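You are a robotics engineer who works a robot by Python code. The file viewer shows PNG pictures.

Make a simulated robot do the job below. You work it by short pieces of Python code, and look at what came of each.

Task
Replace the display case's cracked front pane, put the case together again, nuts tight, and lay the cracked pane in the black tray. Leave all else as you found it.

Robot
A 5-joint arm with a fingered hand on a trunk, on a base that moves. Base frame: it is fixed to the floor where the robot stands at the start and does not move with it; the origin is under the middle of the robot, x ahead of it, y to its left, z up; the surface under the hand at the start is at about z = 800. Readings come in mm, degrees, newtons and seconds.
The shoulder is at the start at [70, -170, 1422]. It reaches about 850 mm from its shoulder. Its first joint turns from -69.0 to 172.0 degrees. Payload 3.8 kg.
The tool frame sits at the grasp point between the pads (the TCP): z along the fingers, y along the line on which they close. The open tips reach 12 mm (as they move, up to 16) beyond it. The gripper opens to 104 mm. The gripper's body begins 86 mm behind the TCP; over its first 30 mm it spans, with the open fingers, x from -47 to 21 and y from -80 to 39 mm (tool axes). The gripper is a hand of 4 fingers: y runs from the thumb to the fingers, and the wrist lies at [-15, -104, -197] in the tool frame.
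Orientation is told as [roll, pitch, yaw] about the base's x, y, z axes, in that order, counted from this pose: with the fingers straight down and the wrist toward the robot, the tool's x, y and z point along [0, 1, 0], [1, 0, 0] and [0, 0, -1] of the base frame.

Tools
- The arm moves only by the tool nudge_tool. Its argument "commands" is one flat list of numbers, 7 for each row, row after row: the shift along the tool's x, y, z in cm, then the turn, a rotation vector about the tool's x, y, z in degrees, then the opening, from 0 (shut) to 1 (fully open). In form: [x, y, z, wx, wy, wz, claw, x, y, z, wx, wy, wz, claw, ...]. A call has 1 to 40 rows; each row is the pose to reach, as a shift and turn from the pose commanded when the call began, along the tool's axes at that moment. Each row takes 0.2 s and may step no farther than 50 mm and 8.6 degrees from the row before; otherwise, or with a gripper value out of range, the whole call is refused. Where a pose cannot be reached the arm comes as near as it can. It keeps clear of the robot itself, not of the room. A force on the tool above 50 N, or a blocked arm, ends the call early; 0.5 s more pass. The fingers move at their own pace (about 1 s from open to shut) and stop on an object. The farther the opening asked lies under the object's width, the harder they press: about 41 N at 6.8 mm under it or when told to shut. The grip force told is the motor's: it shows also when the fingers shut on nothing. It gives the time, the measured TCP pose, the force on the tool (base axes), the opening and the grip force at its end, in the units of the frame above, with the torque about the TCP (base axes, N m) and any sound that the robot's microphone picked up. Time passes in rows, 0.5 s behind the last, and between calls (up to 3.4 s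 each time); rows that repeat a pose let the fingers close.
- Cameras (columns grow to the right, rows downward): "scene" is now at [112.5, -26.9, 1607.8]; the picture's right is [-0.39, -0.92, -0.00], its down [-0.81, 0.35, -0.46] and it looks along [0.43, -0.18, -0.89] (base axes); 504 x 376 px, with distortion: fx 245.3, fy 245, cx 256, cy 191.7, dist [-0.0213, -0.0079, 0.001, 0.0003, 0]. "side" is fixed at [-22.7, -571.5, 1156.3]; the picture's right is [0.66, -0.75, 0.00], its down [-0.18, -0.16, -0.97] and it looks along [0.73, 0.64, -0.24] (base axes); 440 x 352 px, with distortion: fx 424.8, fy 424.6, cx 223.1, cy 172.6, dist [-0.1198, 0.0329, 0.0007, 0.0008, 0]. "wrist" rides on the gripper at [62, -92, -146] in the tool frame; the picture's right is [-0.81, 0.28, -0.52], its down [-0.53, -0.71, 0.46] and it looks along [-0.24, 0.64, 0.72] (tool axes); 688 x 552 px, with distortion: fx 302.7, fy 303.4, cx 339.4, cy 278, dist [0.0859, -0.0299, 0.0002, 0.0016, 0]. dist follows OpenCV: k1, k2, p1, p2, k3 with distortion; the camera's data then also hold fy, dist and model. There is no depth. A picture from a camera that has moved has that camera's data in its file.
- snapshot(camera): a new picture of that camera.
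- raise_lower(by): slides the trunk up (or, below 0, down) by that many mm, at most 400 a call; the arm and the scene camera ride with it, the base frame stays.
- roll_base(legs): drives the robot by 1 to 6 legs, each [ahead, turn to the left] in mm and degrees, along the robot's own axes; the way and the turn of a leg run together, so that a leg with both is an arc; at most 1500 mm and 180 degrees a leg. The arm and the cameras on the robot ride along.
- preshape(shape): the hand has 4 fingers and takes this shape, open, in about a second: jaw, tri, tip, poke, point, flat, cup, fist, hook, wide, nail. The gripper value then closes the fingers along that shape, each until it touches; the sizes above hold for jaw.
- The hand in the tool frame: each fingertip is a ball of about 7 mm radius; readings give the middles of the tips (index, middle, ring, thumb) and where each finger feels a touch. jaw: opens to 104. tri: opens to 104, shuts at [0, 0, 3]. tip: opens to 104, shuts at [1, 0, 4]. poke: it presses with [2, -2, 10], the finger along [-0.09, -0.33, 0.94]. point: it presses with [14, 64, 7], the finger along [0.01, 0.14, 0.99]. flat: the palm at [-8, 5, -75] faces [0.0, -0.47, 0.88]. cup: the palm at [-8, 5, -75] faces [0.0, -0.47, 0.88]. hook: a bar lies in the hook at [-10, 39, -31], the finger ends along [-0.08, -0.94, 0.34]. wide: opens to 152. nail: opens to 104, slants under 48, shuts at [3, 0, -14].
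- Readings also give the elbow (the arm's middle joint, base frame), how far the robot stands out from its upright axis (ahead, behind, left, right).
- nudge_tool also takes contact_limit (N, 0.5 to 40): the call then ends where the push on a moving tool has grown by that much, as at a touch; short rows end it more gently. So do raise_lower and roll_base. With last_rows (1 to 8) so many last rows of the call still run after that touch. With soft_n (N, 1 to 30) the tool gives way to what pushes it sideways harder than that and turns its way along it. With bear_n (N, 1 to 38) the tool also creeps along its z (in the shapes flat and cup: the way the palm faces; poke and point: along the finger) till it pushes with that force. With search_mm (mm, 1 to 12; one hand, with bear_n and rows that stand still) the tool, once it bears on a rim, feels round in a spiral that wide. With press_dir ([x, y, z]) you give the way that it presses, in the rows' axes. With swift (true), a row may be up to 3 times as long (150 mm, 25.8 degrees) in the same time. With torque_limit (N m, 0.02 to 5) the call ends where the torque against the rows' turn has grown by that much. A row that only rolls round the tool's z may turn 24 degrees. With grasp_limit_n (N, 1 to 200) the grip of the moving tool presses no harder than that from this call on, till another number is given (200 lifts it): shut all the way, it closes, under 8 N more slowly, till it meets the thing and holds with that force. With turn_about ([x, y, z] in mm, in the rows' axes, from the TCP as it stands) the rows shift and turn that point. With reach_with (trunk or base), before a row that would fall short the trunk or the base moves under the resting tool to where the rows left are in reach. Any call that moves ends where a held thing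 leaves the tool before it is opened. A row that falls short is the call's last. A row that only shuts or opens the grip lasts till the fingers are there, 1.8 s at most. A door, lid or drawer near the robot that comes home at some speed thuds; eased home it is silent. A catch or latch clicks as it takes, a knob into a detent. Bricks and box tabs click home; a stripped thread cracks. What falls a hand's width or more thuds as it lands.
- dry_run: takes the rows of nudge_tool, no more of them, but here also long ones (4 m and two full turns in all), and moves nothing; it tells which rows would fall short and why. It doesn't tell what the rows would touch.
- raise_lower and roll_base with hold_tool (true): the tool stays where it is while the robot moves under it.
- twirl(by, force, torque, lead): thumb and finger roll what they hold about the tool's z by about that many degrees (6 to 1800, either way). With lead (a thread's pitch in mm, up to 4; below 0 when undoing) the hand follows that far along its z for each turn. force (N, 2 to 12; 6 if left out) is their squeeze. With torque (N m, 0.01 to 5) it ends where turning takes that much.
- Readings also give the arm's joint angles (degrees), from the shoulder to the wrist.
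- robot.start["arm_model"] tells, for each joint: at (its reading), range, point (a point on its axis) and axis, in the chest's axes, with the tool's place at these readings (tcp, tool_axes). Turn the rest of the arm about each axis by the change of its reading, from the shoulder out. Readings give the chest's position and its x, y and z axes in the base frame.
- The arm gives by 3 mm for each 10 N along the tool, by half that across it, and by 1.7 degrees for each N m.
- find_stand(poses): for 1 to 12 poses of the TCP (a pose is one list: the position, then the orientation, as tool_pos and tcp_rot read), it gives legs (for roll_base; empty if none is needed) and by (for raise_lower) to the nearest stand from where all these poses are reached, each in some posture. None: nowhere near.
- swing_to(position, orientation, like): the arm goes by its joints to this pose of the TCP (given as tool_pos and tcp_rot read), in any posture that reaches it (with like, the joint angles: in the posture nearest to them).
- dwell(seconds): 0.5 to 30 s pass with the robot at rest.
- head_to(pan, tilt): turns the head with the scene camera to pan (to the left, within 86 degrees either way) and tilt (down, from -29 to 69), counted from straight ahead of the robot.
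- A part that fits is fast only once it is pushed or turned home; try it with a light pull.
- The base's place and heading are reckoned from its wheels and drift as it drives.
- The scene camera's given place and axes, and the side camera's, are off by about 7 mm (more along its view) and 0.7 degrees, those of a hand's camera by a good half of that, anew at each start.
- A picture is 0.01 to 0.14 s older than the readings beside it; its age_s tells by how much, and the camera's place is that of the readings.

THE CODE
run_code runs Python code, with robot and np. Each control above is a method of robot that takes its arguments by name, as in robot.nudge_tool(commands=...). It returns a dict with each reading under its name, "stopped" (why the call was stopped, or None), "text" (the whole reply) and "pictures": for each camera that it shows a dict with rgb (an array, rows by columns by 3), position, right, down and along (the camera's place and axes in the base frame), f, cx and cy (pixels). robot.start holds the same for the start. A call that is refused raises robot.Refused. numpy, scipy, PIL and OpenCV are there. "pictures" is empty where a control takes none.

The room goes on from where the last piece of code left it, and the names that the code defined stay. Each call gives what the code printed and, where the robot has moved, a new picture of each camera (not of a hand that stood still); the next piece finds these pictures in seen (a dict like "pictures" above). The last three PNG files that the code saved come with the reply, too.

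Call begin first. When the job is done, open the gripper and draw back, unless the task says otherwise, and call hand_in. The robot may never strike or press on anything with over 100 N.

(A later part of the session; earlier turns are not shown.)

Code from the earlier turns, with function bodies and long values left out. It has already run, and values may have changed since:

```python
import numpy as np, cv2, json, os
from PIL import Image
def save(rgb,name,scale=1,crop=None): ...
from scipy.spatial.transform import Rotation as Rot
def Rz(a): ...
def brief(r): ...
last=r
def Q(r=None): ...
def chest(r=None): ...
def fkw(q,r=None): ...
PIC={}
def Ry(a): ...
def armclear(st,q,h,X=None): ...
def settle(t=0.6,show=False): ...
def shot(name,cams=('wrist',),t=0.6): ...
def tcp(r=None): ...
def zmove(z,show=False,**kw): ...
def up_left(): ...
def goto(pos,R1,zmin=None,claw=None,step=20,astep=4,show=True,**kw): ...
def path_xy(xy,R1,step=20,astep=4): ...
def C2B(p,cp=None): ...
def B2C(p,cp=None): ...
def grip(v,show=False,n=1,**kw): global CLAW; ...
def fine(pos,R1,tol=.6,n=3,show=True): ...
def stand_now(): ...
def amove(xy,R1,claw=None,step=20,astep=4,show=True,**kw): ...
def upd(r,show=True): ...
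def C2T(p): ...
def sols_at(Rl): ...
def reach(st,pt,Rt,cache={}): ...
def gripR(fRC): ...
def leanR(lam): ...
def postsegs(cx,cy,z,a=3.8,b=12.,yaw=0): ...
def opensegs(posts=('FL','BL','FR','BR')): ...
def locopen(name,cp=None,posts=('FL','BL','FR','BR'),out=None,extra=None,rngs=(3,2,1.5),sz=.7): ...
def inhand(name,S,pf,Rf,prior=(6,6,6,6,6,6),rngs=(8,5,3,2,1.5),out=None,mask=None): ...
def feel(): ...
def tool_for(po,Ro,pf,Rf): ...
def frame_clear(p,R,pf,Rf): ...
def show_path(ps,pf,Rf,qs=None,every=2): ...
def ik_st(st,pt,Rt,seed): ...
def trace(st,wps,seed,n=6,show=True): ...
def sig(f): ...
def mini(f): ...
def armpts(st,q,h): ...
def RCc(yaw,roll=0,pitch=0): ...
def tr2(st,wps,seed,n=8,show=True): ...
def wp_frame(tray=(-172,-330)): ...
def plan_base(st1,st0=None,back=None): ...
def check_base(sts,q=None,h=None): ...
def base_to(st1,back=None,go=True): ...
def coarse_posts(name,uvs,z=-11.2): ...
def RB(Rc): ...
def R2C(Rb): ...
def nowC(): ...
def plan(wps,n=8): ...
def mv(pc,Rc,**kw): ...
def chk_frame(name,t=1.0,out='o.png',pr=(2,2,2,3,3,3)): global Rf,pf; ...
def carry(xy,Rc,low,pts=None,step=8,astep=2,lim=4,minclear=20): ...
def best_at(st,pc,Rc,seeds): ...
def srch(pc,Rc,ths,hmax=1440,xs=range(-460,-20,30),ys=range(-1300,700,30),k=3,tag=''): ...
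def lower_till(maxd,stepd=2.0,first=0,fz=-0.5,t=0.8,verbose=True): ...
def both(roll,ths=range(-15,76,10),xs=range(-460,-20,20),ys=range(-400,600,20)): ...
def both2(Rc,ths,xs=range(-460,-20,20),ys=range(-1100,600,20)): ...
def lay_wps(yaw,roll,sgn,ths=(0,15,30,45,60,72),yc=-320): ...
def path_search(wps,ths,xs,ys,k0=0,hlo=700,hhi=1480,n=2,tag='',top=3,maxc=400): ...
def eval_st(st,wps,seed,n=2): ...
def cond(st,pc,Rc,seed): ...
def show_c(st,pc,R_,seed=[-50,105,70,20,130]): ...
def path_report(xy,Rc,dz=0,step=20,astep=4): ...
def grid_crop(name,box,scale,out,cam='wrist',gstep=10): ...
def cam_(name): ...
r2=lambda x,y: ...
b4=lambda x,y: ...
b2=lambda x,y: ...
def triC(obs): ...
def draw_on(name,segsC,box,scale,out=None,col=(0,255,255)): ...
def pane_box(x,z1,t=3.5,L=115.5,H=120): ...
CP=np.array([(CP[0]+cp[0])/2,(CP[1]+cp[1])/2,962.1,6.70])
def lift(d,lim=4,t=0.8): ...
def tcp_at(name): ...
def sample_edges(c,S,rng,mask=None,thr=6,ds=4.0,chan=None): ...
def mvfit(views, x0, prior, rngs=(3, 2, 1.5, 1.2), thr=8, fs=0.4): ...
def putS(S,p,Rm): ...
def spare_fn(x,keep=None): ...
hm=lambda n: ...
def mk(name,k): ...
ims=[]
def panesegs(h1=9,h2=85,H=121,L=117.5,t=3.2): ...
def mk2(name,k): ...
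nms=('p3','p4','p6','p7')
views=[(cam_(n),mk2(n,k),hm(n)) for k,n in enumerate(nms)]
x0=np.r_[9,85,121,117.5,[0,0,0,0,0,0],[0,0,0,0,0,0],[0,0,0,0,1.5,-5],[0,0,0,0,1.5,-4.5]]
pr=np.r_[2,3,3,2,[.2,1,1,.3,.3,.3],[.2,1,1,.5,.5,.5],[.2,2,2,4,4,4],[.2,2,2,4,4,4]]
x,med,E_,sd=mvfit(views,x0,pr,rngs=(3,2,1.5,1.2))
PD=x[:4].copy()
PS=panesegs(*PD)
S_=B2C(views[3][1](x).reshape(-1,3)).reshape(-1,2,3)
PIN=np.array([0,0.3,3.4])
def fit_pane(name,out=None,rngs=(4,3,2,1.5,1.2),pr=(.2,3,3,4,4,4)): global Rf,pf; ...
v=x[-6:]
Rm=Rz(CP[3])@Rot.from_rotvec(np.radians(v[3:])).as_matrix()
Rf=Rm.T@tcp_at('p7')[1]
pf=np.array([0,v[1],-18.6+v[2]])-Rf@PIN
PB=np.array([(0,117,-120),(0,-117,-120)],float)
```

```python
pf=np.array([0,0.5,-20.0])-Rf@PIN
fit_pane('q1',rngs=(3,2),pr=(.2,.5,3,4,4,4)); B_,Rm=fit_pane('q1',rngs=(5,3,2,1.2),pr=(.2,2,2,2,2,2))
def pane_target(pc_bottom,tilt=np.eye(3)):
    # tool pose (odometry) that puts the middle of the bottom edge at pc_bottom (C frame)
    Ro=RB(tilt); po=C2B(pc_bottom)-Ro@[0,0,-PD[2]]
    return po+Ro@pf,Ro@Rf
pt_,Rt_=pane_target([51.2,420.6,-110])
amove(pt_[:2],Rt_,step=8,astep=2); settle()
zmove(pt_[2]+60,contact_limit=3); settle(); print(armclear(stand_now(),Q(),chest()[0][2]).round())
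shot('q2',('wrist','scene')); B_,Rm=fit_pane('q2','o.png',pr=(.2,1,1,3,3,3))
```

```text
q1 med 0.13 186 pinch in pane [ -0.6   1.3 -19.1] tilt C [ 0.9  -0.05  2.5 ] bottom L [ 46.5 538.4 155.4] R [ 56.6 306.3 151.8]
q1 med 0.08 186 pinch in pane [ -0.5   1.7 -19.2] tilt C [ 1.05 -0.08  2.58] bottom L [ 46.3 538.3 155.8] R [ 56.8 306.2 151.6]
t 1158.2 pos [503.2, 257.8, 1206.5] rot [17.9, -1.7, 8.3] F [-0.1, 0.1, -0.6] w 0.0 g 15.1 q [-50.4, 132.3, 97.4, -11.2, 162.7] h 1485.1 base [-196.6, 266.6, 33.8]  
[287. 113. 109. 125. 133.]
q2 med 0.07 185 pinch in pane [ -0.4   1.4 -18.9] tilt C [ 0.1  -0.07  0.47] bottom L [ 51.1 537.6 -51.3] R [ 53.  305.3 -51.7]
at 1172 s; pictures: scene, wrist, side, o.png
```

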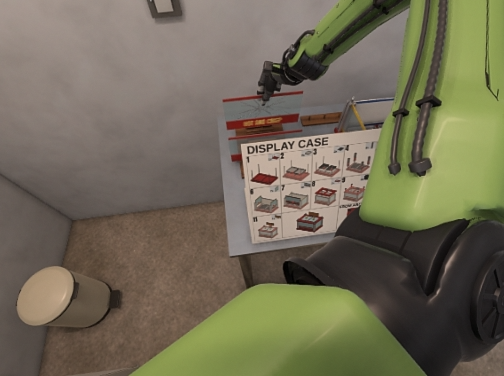

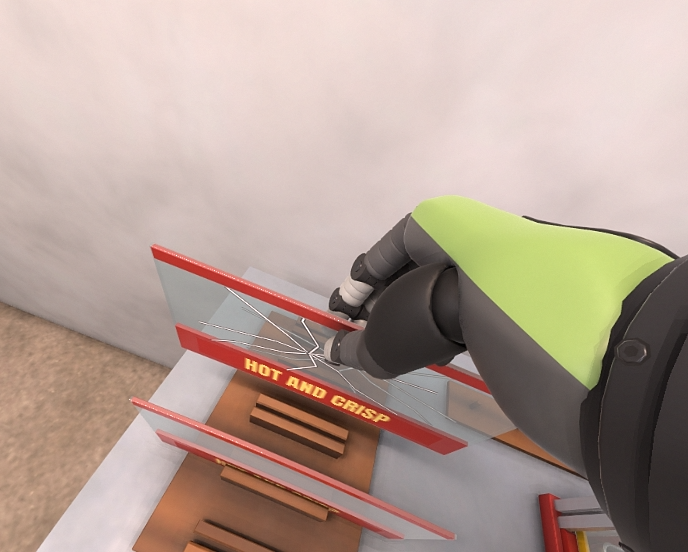

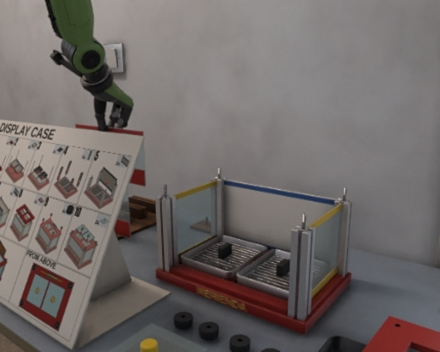

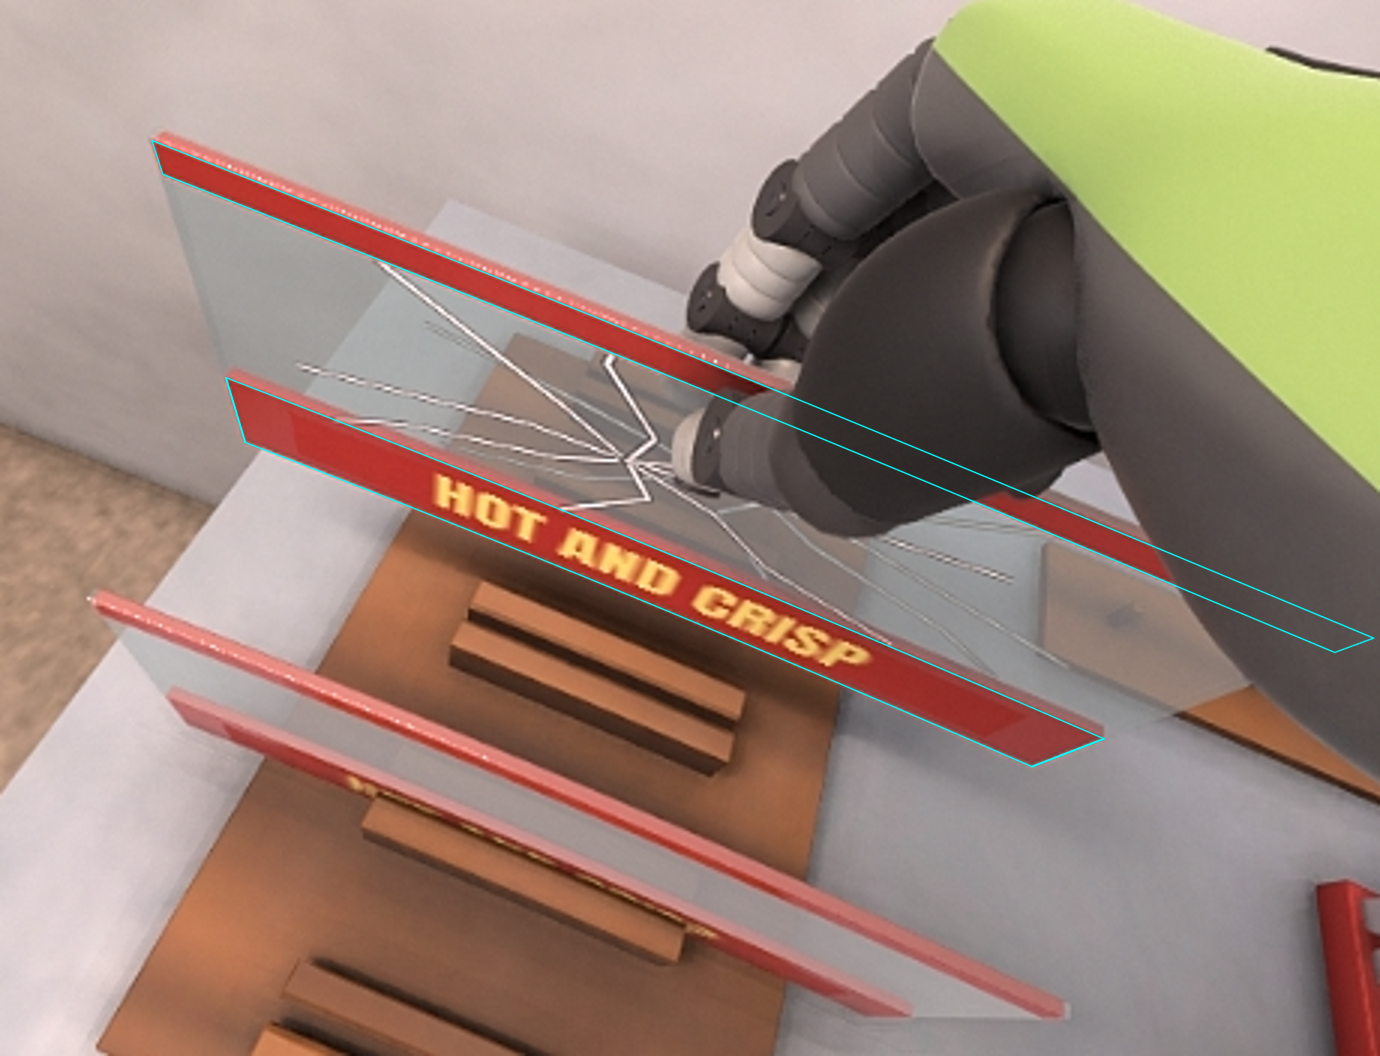

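```python
def railsegs(x,xc=51.2,g=2.1,w=10.6,z=-127.5,back=True):
    S=[[(xc+d,371.2,z),(xc+d,470,z)] for d in ((-w,-g,g,w) if back else (-w,-g))]
    S+=[[(xc-w,y,z),(xc-g,y,z)] for y in (371.2,470)]*3
    S=np.array(S,float); c0=np.array([xc,420.6,z])
    return C2B(((S-c0)@Rz(x[2]).T+c0+[x[0],x[1],0]).reshape(-1,3)).reshape(-1,2,3)
for n in ('r1','r2','q2','q1'):
    x,med,E_,sd=mvfit([(cam_(n),lambda x:railsegs(x,g=x[3],w=x[4]),hm(n))],[0,0,0,2.1,10.6],[2,2,1,1,1],rngs=(2,1.5,1.2)); print(n,x,round(med,2))
zmove(tcp()[0][2]-70,contact_limit=2); settle()
shot('q3',('wrist','scene')); B_,Rm=fit_pane('q3',pr=(.2,1,1,3,3,3))
x,med,E_,sd=mvfit([(cam_('q3'),lambda x:railsegs(x,back=False),hm('q3'))],[0,0,0],[2,2,1],rngs=(2,1.5,1.2)); print(x,med)
draw_on('q3',B2C(railsegs(x).reshape(-1,3)).reshape(-1,2,3),(220,340,400,460),7,'a.png'); print(armclear(stand_now(),Q(),chest()[0][2]).round())
```

```text
r1 [ 0.28  0.85 -0.05  2.27 10.69] 0.18
r2 [ 0.38  0.14 -0.06  2.08 10.74] 0.18
q2 [ 1.17 -0.36 -0.05  2.24 10.85] 0.31
q1 [-0.3   0.47  0.03  2.33 10.79] 0.07
q3 med 0.11 184 pinch in pane [ -0.6   1.5 -18.8] tilt C [ 0.52 -0.04  1.5 ] bottom L [  46.6  537.9 -120.8] R [  52.7  305.6 -122.9]
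[-1.18 -0.32  0.19] 0.1650871962982747
[221.  65.  66.  89. 135.]
at 1179 s; pictures: scene, wrist, side, a.png
```

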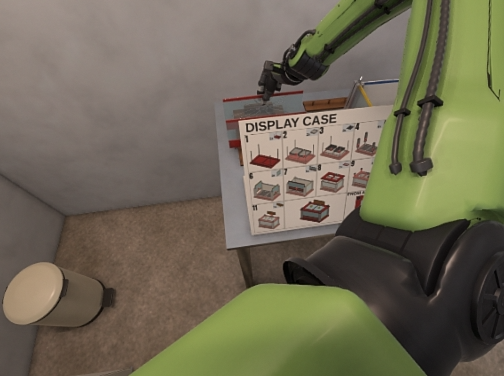

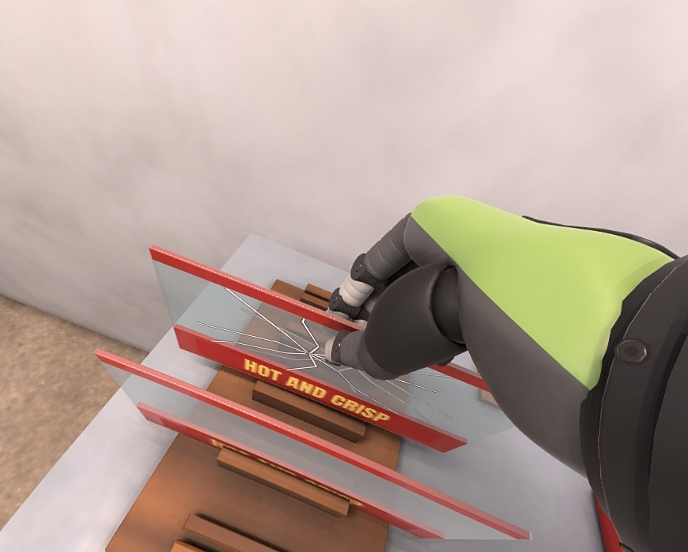

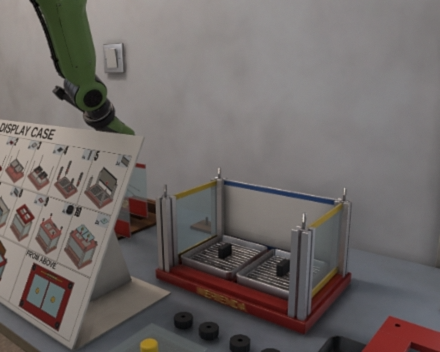

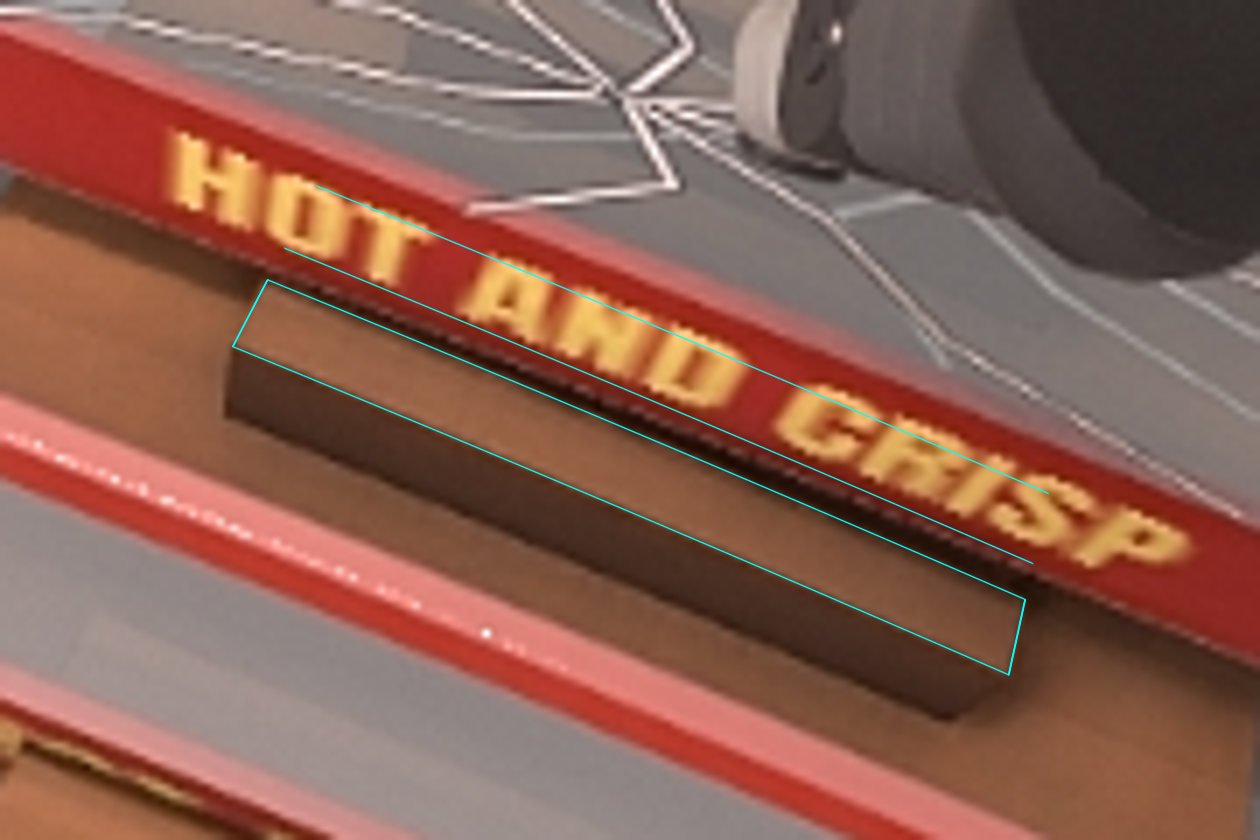

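```python
def nudgeC(d=(0,0),rv=(0,0,0),about=None,**kw):
    # small move in C axes: shift d, turn rv (deg) about point 'about' (odometry), keeping the height of that point
    pm,Rm=fkw(Q()); dR=RB(Rot.from_rotvec(np.radians(rv)).as_matrix())@Rz(-CP[3])
    a=pm if about is None else about
    p1=a+dR@(pm-a)+Rz(CP[3])@[d[0],d[1],0]; R1=dR@Rm
    qs,ps=path_xy(p1[:2],R1,4,1); dz=p1[2]-ps[-1][0][2]
    if dz>0.4: upd(robot.raise_lower(by=float(dz)),False); settle(0.5)
    r=amove(p1[:2],R1,step=4,astep=1,show=False,**kw); settle(0.5)
    if dz<-0.4: upd(robot.raise_lower(by=float(dz)),False); settle(0.5)
    return r
def rel_rack(name,t=0.6):
    shot(name,('wrist',),t=t); B_,Rm=fit_pane(name,pr=(.2,1,1,3,3,3))
    x,med,E_,sd=mvfit([(cam_(name),lambda x:railsegs(x,back=False),hm(name))],[0,0,0],[2,2,1],rngs=(2.5,1.5,1.2))
    ex=(B_[0,0]+B_[1,0])/2-(51.2+x[0]); ey=Rot.from_matrix(R2C(Rm)).as_rotvec(degrees=True)[2]-x[2]
    print('   x err',round(ex,2),'yaw err',round(ey,2),'z',B_[:2,2].mean().round(1),'F',last['mean force']); return ex,ey
for i in range(3):
    ex,ey=rel_rack('q4')
    if abs(ex)<0.4 and abs(ey)<0.45: break
    nudgeC((-ex*0.8,0),(0,0,-ey*0.9))
for i in range(5):
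    upd(robot.raise_lower(by=-2.0),False); rel_rack('q5',0.8)
    if last['mean force'][2]>-0.3: break
draw_on('q5',[],(160,300,480,480),4,'a.png');
```

```text
q4 med 0.1 184 pinch in pane [ -0.6   1.5 -18.8] tilt C [ 0.51 -0.05  1.49] bottom L [  46.6  538.  -120.8] R [  52.7  305.7 -122.8]
   x err -0.35 yaw err 1.36 z -121.8 F [-0.06, 0.07, -0.95]
q4 med 0.09 184 pinch in pane [ -0.6   1.5 -18.7] tilt C [ 0.47 -0.11 -0.2 ] bottom L [  51.3  537.8 -122.9] R [  50.5  305.4 -124.9]
   x err -0.32 yaw err -0.19 z -123.9 F [-0.22, 0.08, -1.12]
q5 med 0.08 184 pinch in pane [ -0.5   1.6 -18.8] tilt C [ 0.41  0.07 -0.32] bottom L [  51.   538.  -124.9] R [  49.7  305.6 -126.5]
   x err -0.37 yaw err -0.58 z -125.7 F [-0.04, 0.09, -1.1]
q5 med 0.08 178 pinch in pane [ -0.4   1.8 -19. ] tilt C [ 0.23  0.09 -0.25] bottom L [  50.7  536.9 -127.2] R [  49.7  304.5 -128.2]
   x err -0.86 yaw err -0.27 z -127.7 F [-0.2, -0.18, -0.9]
q5 med 0.16 178 pinch in pane [ -0.7   1.5 -18.6] tilt C [ 0.14 -0.37  0.02] bottom L [  51.5  536.5 -129.2] R [  51.6  304.2 -129.8]
   x err 0.59 yaw err -0.03 z -129.5 F [0.14, 0.2, -1.34]
q5 med 0.16 183 pinch in pane [ -0.7   1.3 -18.6] tilt C [ 0.32 -0.41  0.01] bottom L [  52.   537.7 -131.6] R [  52.1  305.3 -132.9]
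   x err 0.95 yaw err 0.08 z -132.3 F [0.2, -0.06, -0.73]
q5 med 0.07 184 pinch in pane [ -0.3   2.2 -19. ] tilt C [ 0.39 -0.85 -0.02] bottom L [  50.5  536.6 -132.6] R [  50.5  304.2 -134.2]
   x err 0.66 yaw err -0.44 z -133.4 F [-0.07, 0.02, -0.69]
at 1189 s; pictures: scene, wrist, side, a.png
```

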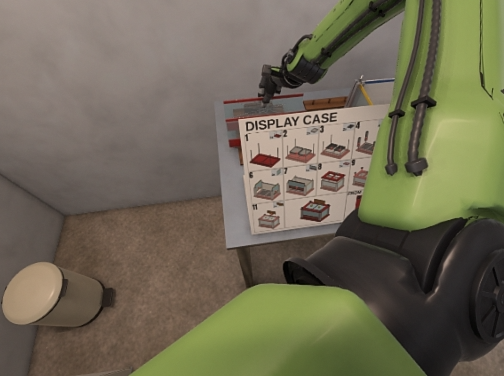

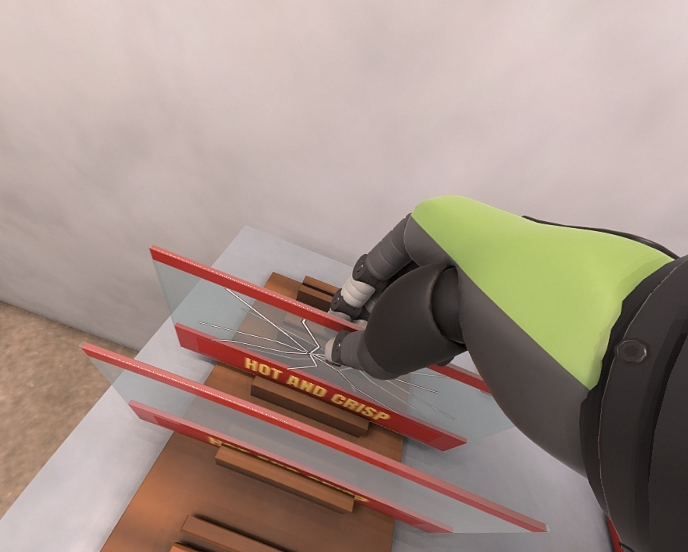

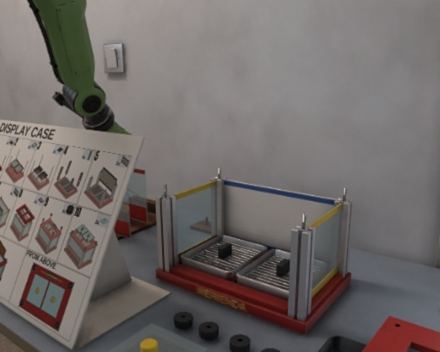

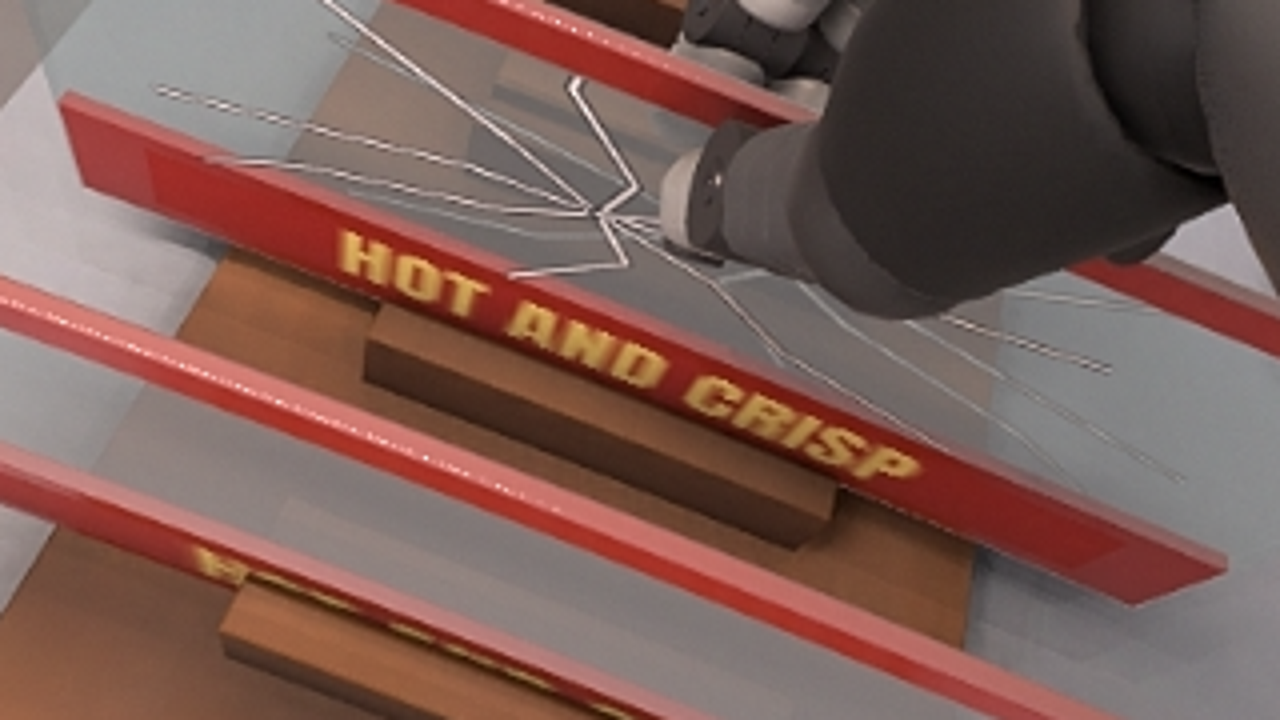

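```python
F=lower_till(28,2.0,first=13,fz=0.3)
print(armclear(stand_now(),Q(),chest()[0][2]).round())
shot('q6',('wrist',)); B_,Rm=fit_pane('q6',pr=(.2,1,1,3,3,3)); save(PIC['q6']['wrist']['rgb'],'w.png',1.5)
```

```text
z -42.5 F [-0.03, 0.04, -0.48] M [-0.01, -0.01, -0.02]
  z -45.6 F [-0.07, 0.23, -1.01] M [-0.02, 0.01, 0.01]
  z -47.4 F [-0.25, 0.1, -0.93] M [-0.02, -0.01, 0.04]
  z -49.0 F [0.09, 0.11, -0.78] M [0.01, 0.01, -0.03]
  z -50.2 F [-0.05, 0.53, 1.48] M [0.0, -0.03, 0.01]
[196.  47.  51.  85. 146.]
q6 med 0.1 183 pinch in pane [ -0.4   1.3 -18.8] tilt C [ 0.04 -1.1  -0.06] bottom L [  51.1  536.4 -154.4] R [  50.8  304.  -154.6]
at 1199 s; pictures: scene, wrist, side, w.png
```

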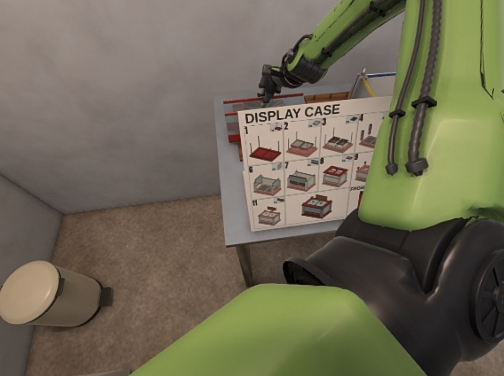

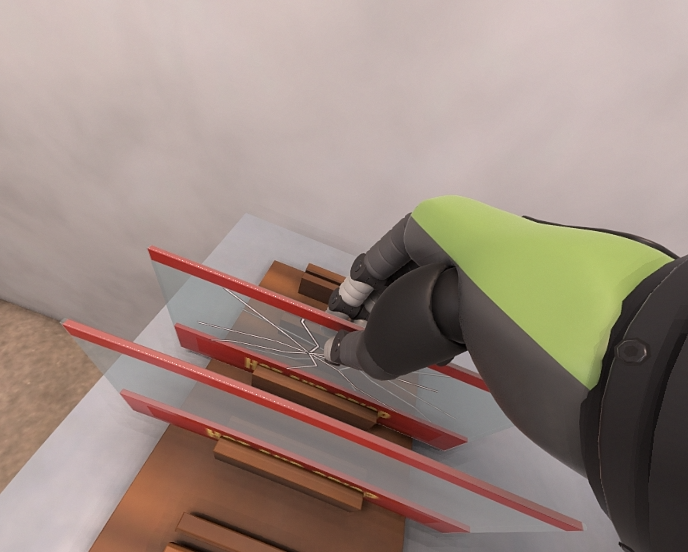

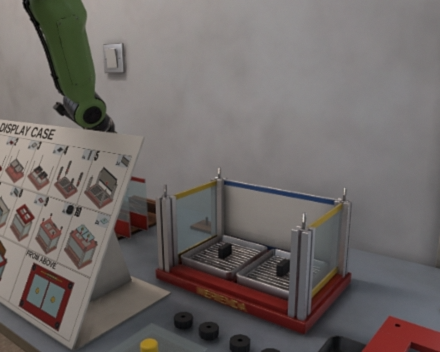

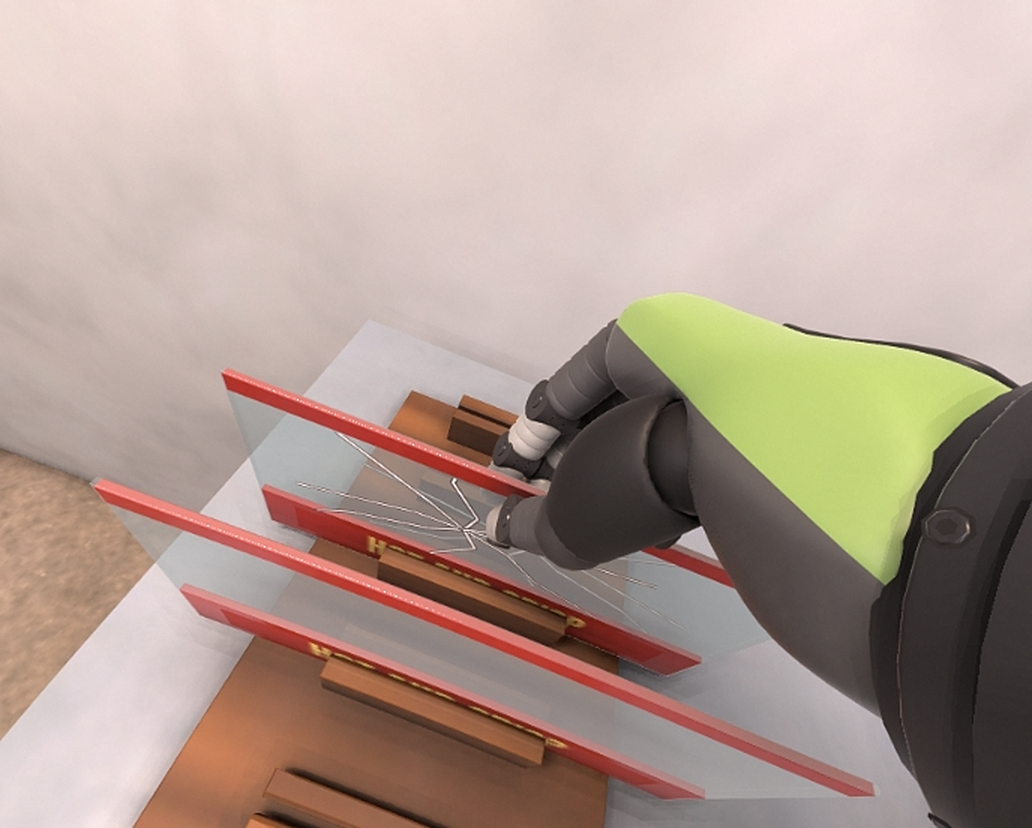

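```python
upd(robot.raise_lower(by=0.6),False); settle(0.5)
grip(0.24); settle(0.8); feel()
upd(robot.raise_lower(by=70,contact_limit=2),False); settle(0.5)
Rp=Ry(3.5)@RCc(1.0,18)
print(show_c(stand_now(),(0,419.5,-48),Rp,Q()))
z,ac=path_report((0.3,419.5),Rp)
goto(C2B([0.3,419.5,-5]),RB(Rp),zmin=C2B([0,0,-5])[2],step=10,show=False); fine(C2B([0.3,419.5,-5]),RB(Rp))
shot('u1',('wrist','scene','side')); print(armclear(stand_now(),Q(),chest()[0][2]).round())
def pane_world(x): return C2B(putS(PS,x[:3],Rot.from_rotvec(np.radians(x[3:6])).as_matrix()).reshape(-1,3)).reshape(-1,2,3)
keep_=[0,1,2,4,5,6,8,9,10]
x,med,E_,sd=mvfit([(cam_(n),lambda x:pane_world(x)[keep_],hm(n)) for n in ('u1','q6','q2','b2','b3')],[0,420.5,-35,0,0,0],[2,2,1,.5,2,1]); print(x,med); SPARE=x
draw_on('u1',B2C(pane_world(x).reshape(-1,3)).reshape(-1,2,3),(100,200,560,552),3,'o.png');
```

```text
F [-0.16, 0.05, -0.04] M [-0.03, -0.01, -0.01] w 22.9 g 0.1 touch None
h1240 g0.6 mg10 ac26 bc43
path z 20.0 -21.0 20.0 -21.0 sheet [247.  43.  41.  58.  94.] mg 8 q [-54. 130. 103. -15. 162.]
C [  0.16 419.31  -5.13] err [-0.11 -0.21 -0.13] rot err [-0.06 -0.01  0.1 ]
[263.  56.  52.  68.  90.]
[  1.15 421.92 -35.    -0.46  -0.12  -0.13] 0.2594943906503364
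at 1214 s; pictures: scene, wrist, side, o.png
```

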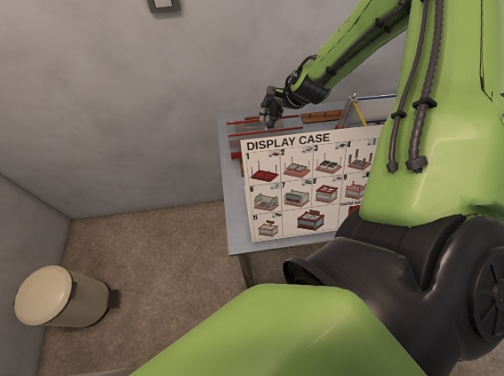

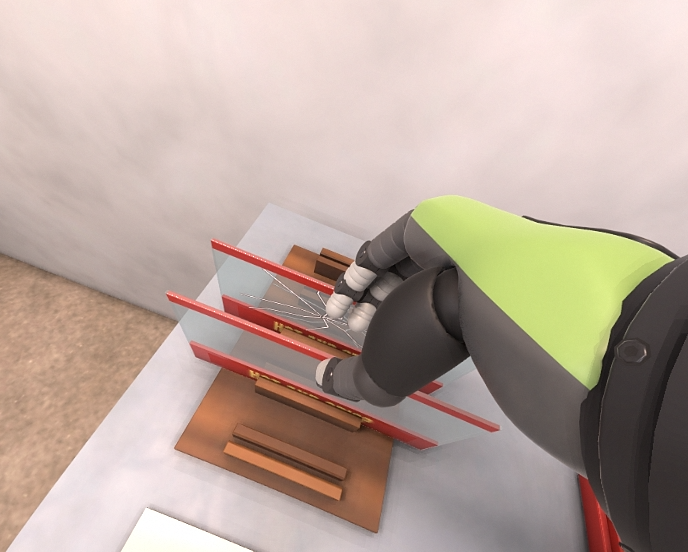

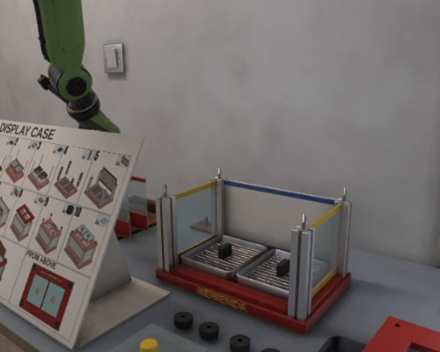

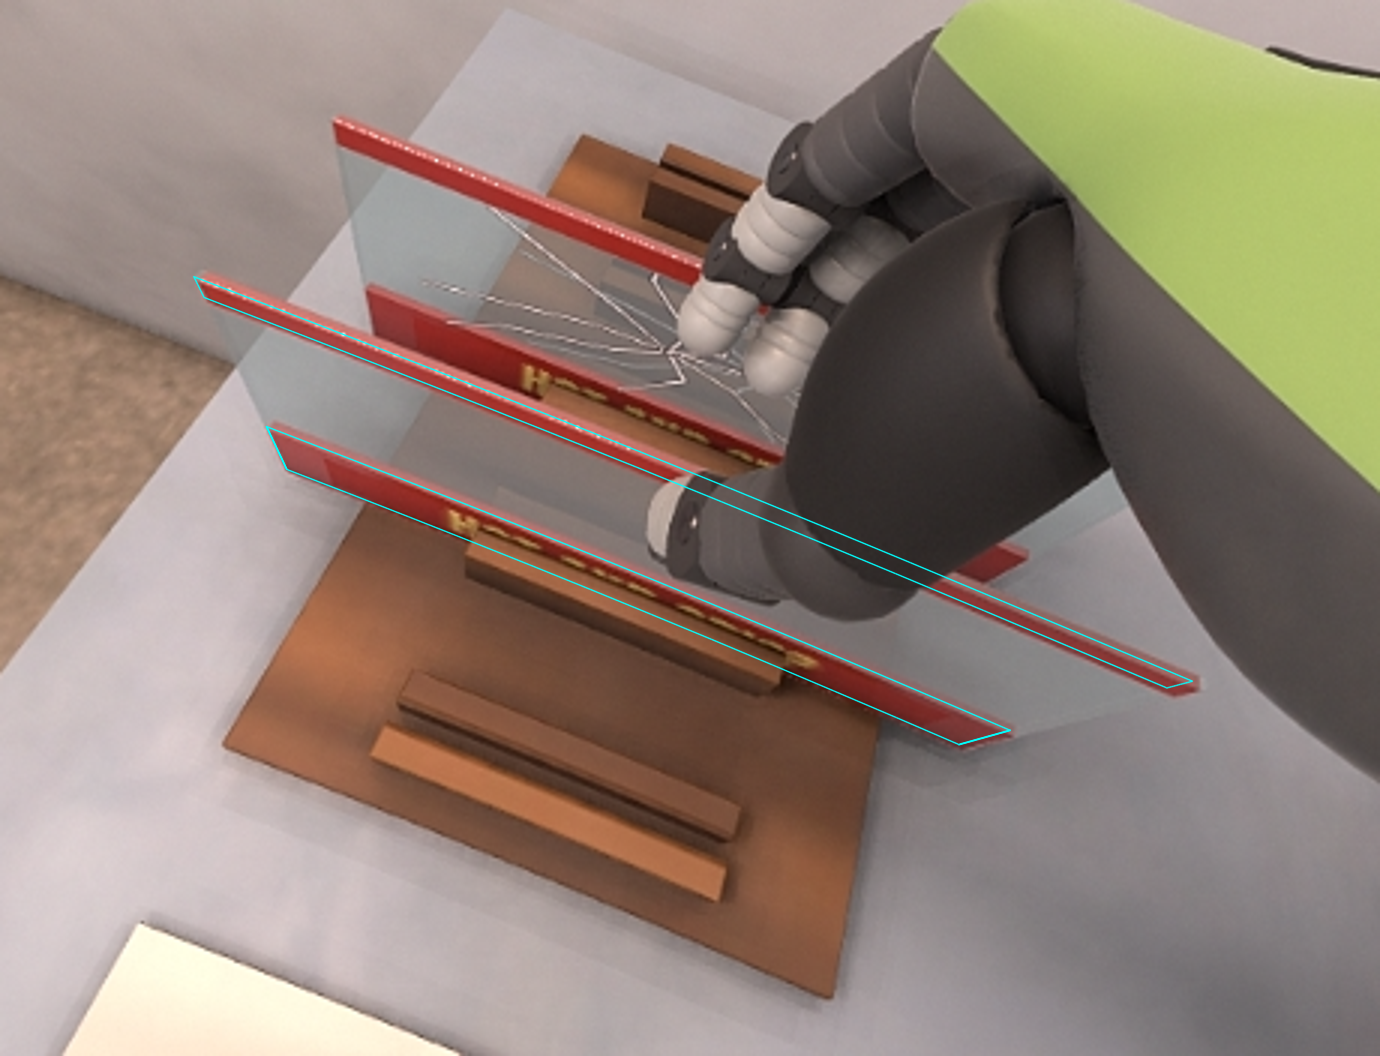

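```python
zmove(C2B([0,0,-30])[2],contact_limit=2); settle(); print(nowC()[0],last['mean force'],armclear(stand_now(),Q(),chest()[0][2]).round())
zmove(C2B([0,0,-49])[2],contact_limit=2); settle(); print(nowC()[0],last['mean force'],armclear(stand_now(),Q(),chest()[0][2]).round())
grip(0.0,grasp_limit_n=15); settle(1.0); feel(); brief(last)
lift(8); feel()
p,R=tcp(); Ro=RB(np.eye(3)); Rf=Ro.T@R; pf=np.array([0,-0.5,-17.5])-Rf@PIN
shot('u2',('wrist','side')); fit_pane('u2','o.png',pr=(.2,1,2,3,3,3))
```

```text
[  1.04 420.38 -29.68] [-0.29, 0.21, 0.07] [239.  37.  37.  55.  98.]
[  0.58 418.99 -48.84] [-0.07, 0.06, 0.19] [222.  25.  25.  48. 105.]
F [-0.11, -0.08, -0.05] M [0.02, -0.06, -0.02] w 0.2 g 14.8 touch [[9.2, 2.1, 3.4], [-8.1, 1.8, 3.4], None, [1.2, -1.0, 2.6]]
t 1221.5 pos [455.0, 248.9, 912.3] rot [17.9, 3.5, 7.7] F [1.1, 0.0, 0.2] w 0.2 g 14.8 q [-53.9, 130.2, 103.2, -15.0, 162.5] h 1239.5 base [-196.6, 266.6, 33.8]  
  z [  1.7 419.  -41. ] F [0.05, -0.27, -0.72] M [0.0, 0.0, 0.0] 
F [0.05, -0.27, -0.72] M [0.0, 0.0, 0.0] w 0.2 g 14.5 touch [[9.0, 2.1, 4.2], [-7.8, 2.1, 3.5], None, [-0.3, -1.3, 3.5]]
u2 med 0.08 169 pinch in pane [ -0.4   0.6 -18.8] tilt C [0.06 0.96 0.17] bottom L [  -1.6  537.4 -144.5] R [  -0.9  305.  -144.7]
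at 1224 s; pictures: scene, wrist, side, o.png
```

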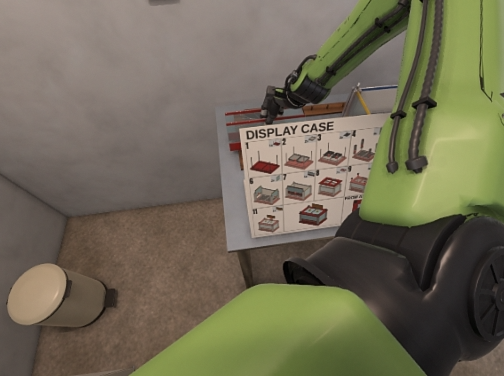

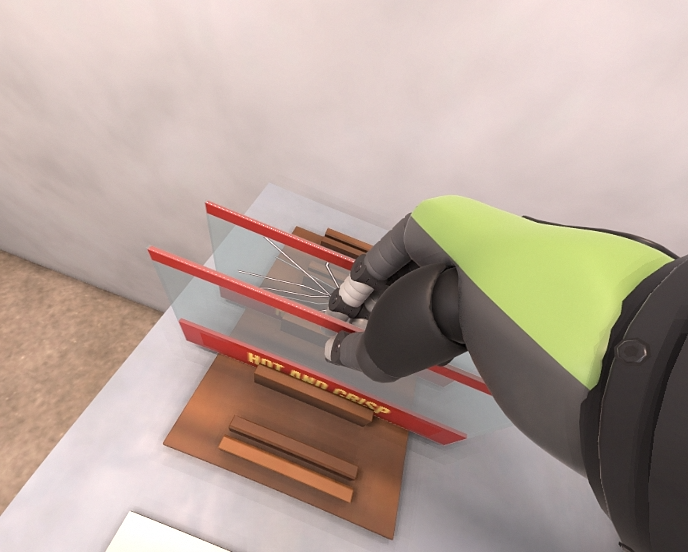

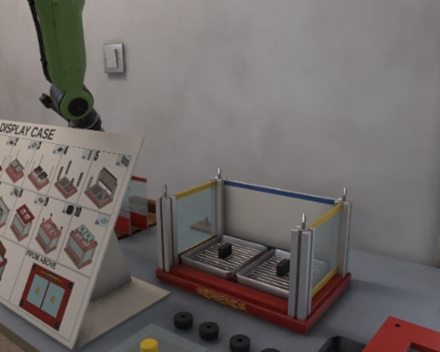

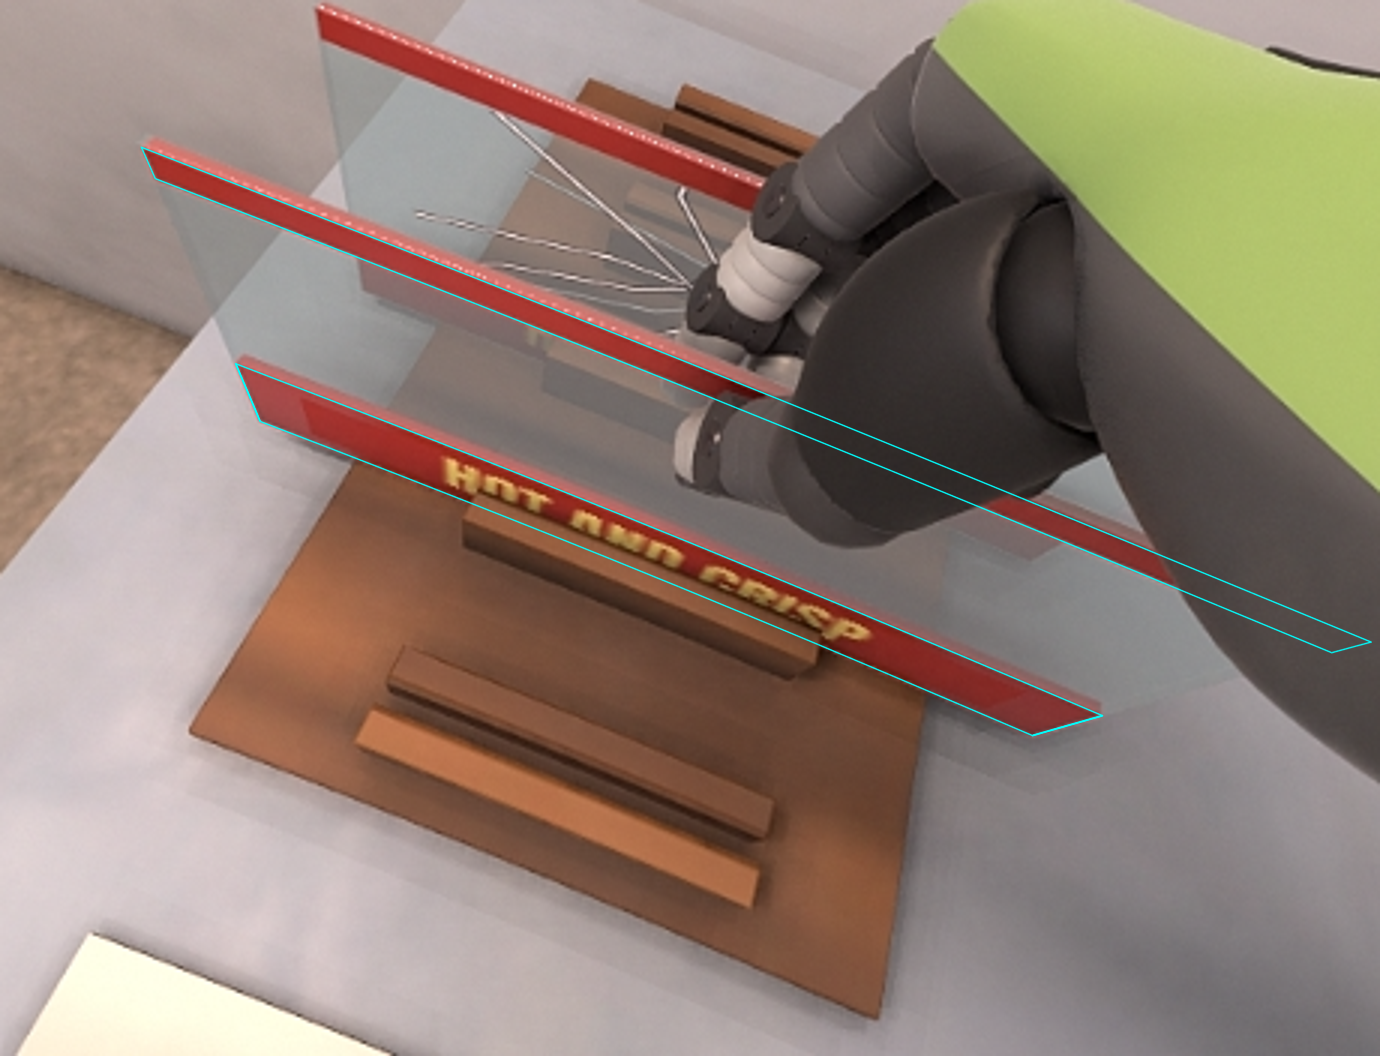

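```python
lift(30); lift(up_left()-2)
shot('u3',('wrist',)); fit_pane('u3',rngs=(6,4,3,2,1.2),pr=(.2,1,1,4,4,4)); feel()
Rn=RCc(1,18)
carry((30,300),Rn,30,PB,step=12); carry((30,150),Rn,30,PB,step=12); carry((-30,0),Rn,30,PB,step=12)
shot('u4',('wrist',)); fit_pane('u4','o.png',rngs=(6,4,3,2,1.2),pr=(.2,1,1,4,4,4)); feel()
pt_,Rt_=pane_target([-74.8,0,30]); path_report(B2C(pt_)[:2],R2C(Rt_)); print(B2C(pt_))
```

```text
z [  1.4 418.4 -11.2] F [-0.01, 0.24, -1.06] M [-0.03, 0.0, 0.04] 
  z [  1.7 419.3 198. ] F [0.26, -0.21, -1.06] M [0.01, -0.01, -0.02] 
u3 med 0.35 138 pinch in pane [ -0.  -13.  -18.7] tilt C [-5.22  2.52 -1.41] bottom L [ -0.9 540.2  83. ] R [ -6.1 308.8 104.3]
F [-0.06, -0.05, -1.21] M [-0.03, -0.01, -0.03] w 0.2 g 15.1 touch [[10.6, 0.8, 2.5], [-8.3, 0.6, 4.8], None, [-0.4, -2.4, 2.4]]
at [ 28.1 301.1 185.2] q [-50. 111.  90.  -3. 143.] h 1487 F [-0.19, -0.24, -0.74] w 0.2
at [ 31.  148.5 181.8] q [-50.  99.  65.  22. 130.] h 1487 F [-0.12, -0.27, -0.9] w 0.2
   >> out of reach, approached as far as the arm can : row 1 (row 1: the arm can't take that pose from this posture; short by 12.0 mm and 0.0 degrees)
   >> out of reach, approached as far as the arm can : row 8 (row 8: the arm can't take that pose from this posture; short by 11.0 mm and 0.0 degrees)
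at [-31.1  -1.  208.1] q [-49.  90.  36.  52. 121.] h 1485 F [-0.13, 0.25, -1.03] w 0.2
u4 med 0.07 186 pinch in pane [ -0.7  -0.5 -18.6] tilt C [-0.46  1.38 -0.16] bottom L [-33.9 116.5 103.3] R [ -34.5 -115.9  105.1]
F [0.0, 0.05, -1.17] M [0.02, 0.01, -0.04] w 0.2 g 15.4 touch [[8.1, 1.7, 4.0], [-5.8, 1.2, 2.9], None, [1.1, -0.5, 1.8]]
path z 209.0 143.0 209.0 143.0 sheet [358. 222. 129. 182.  83.] mg 17 q [-48.  81.  41.  47. 113.]
[-75.83  -1.58 133.93]
at 1266 s; pictures: scene, wrist, side, o.png
```

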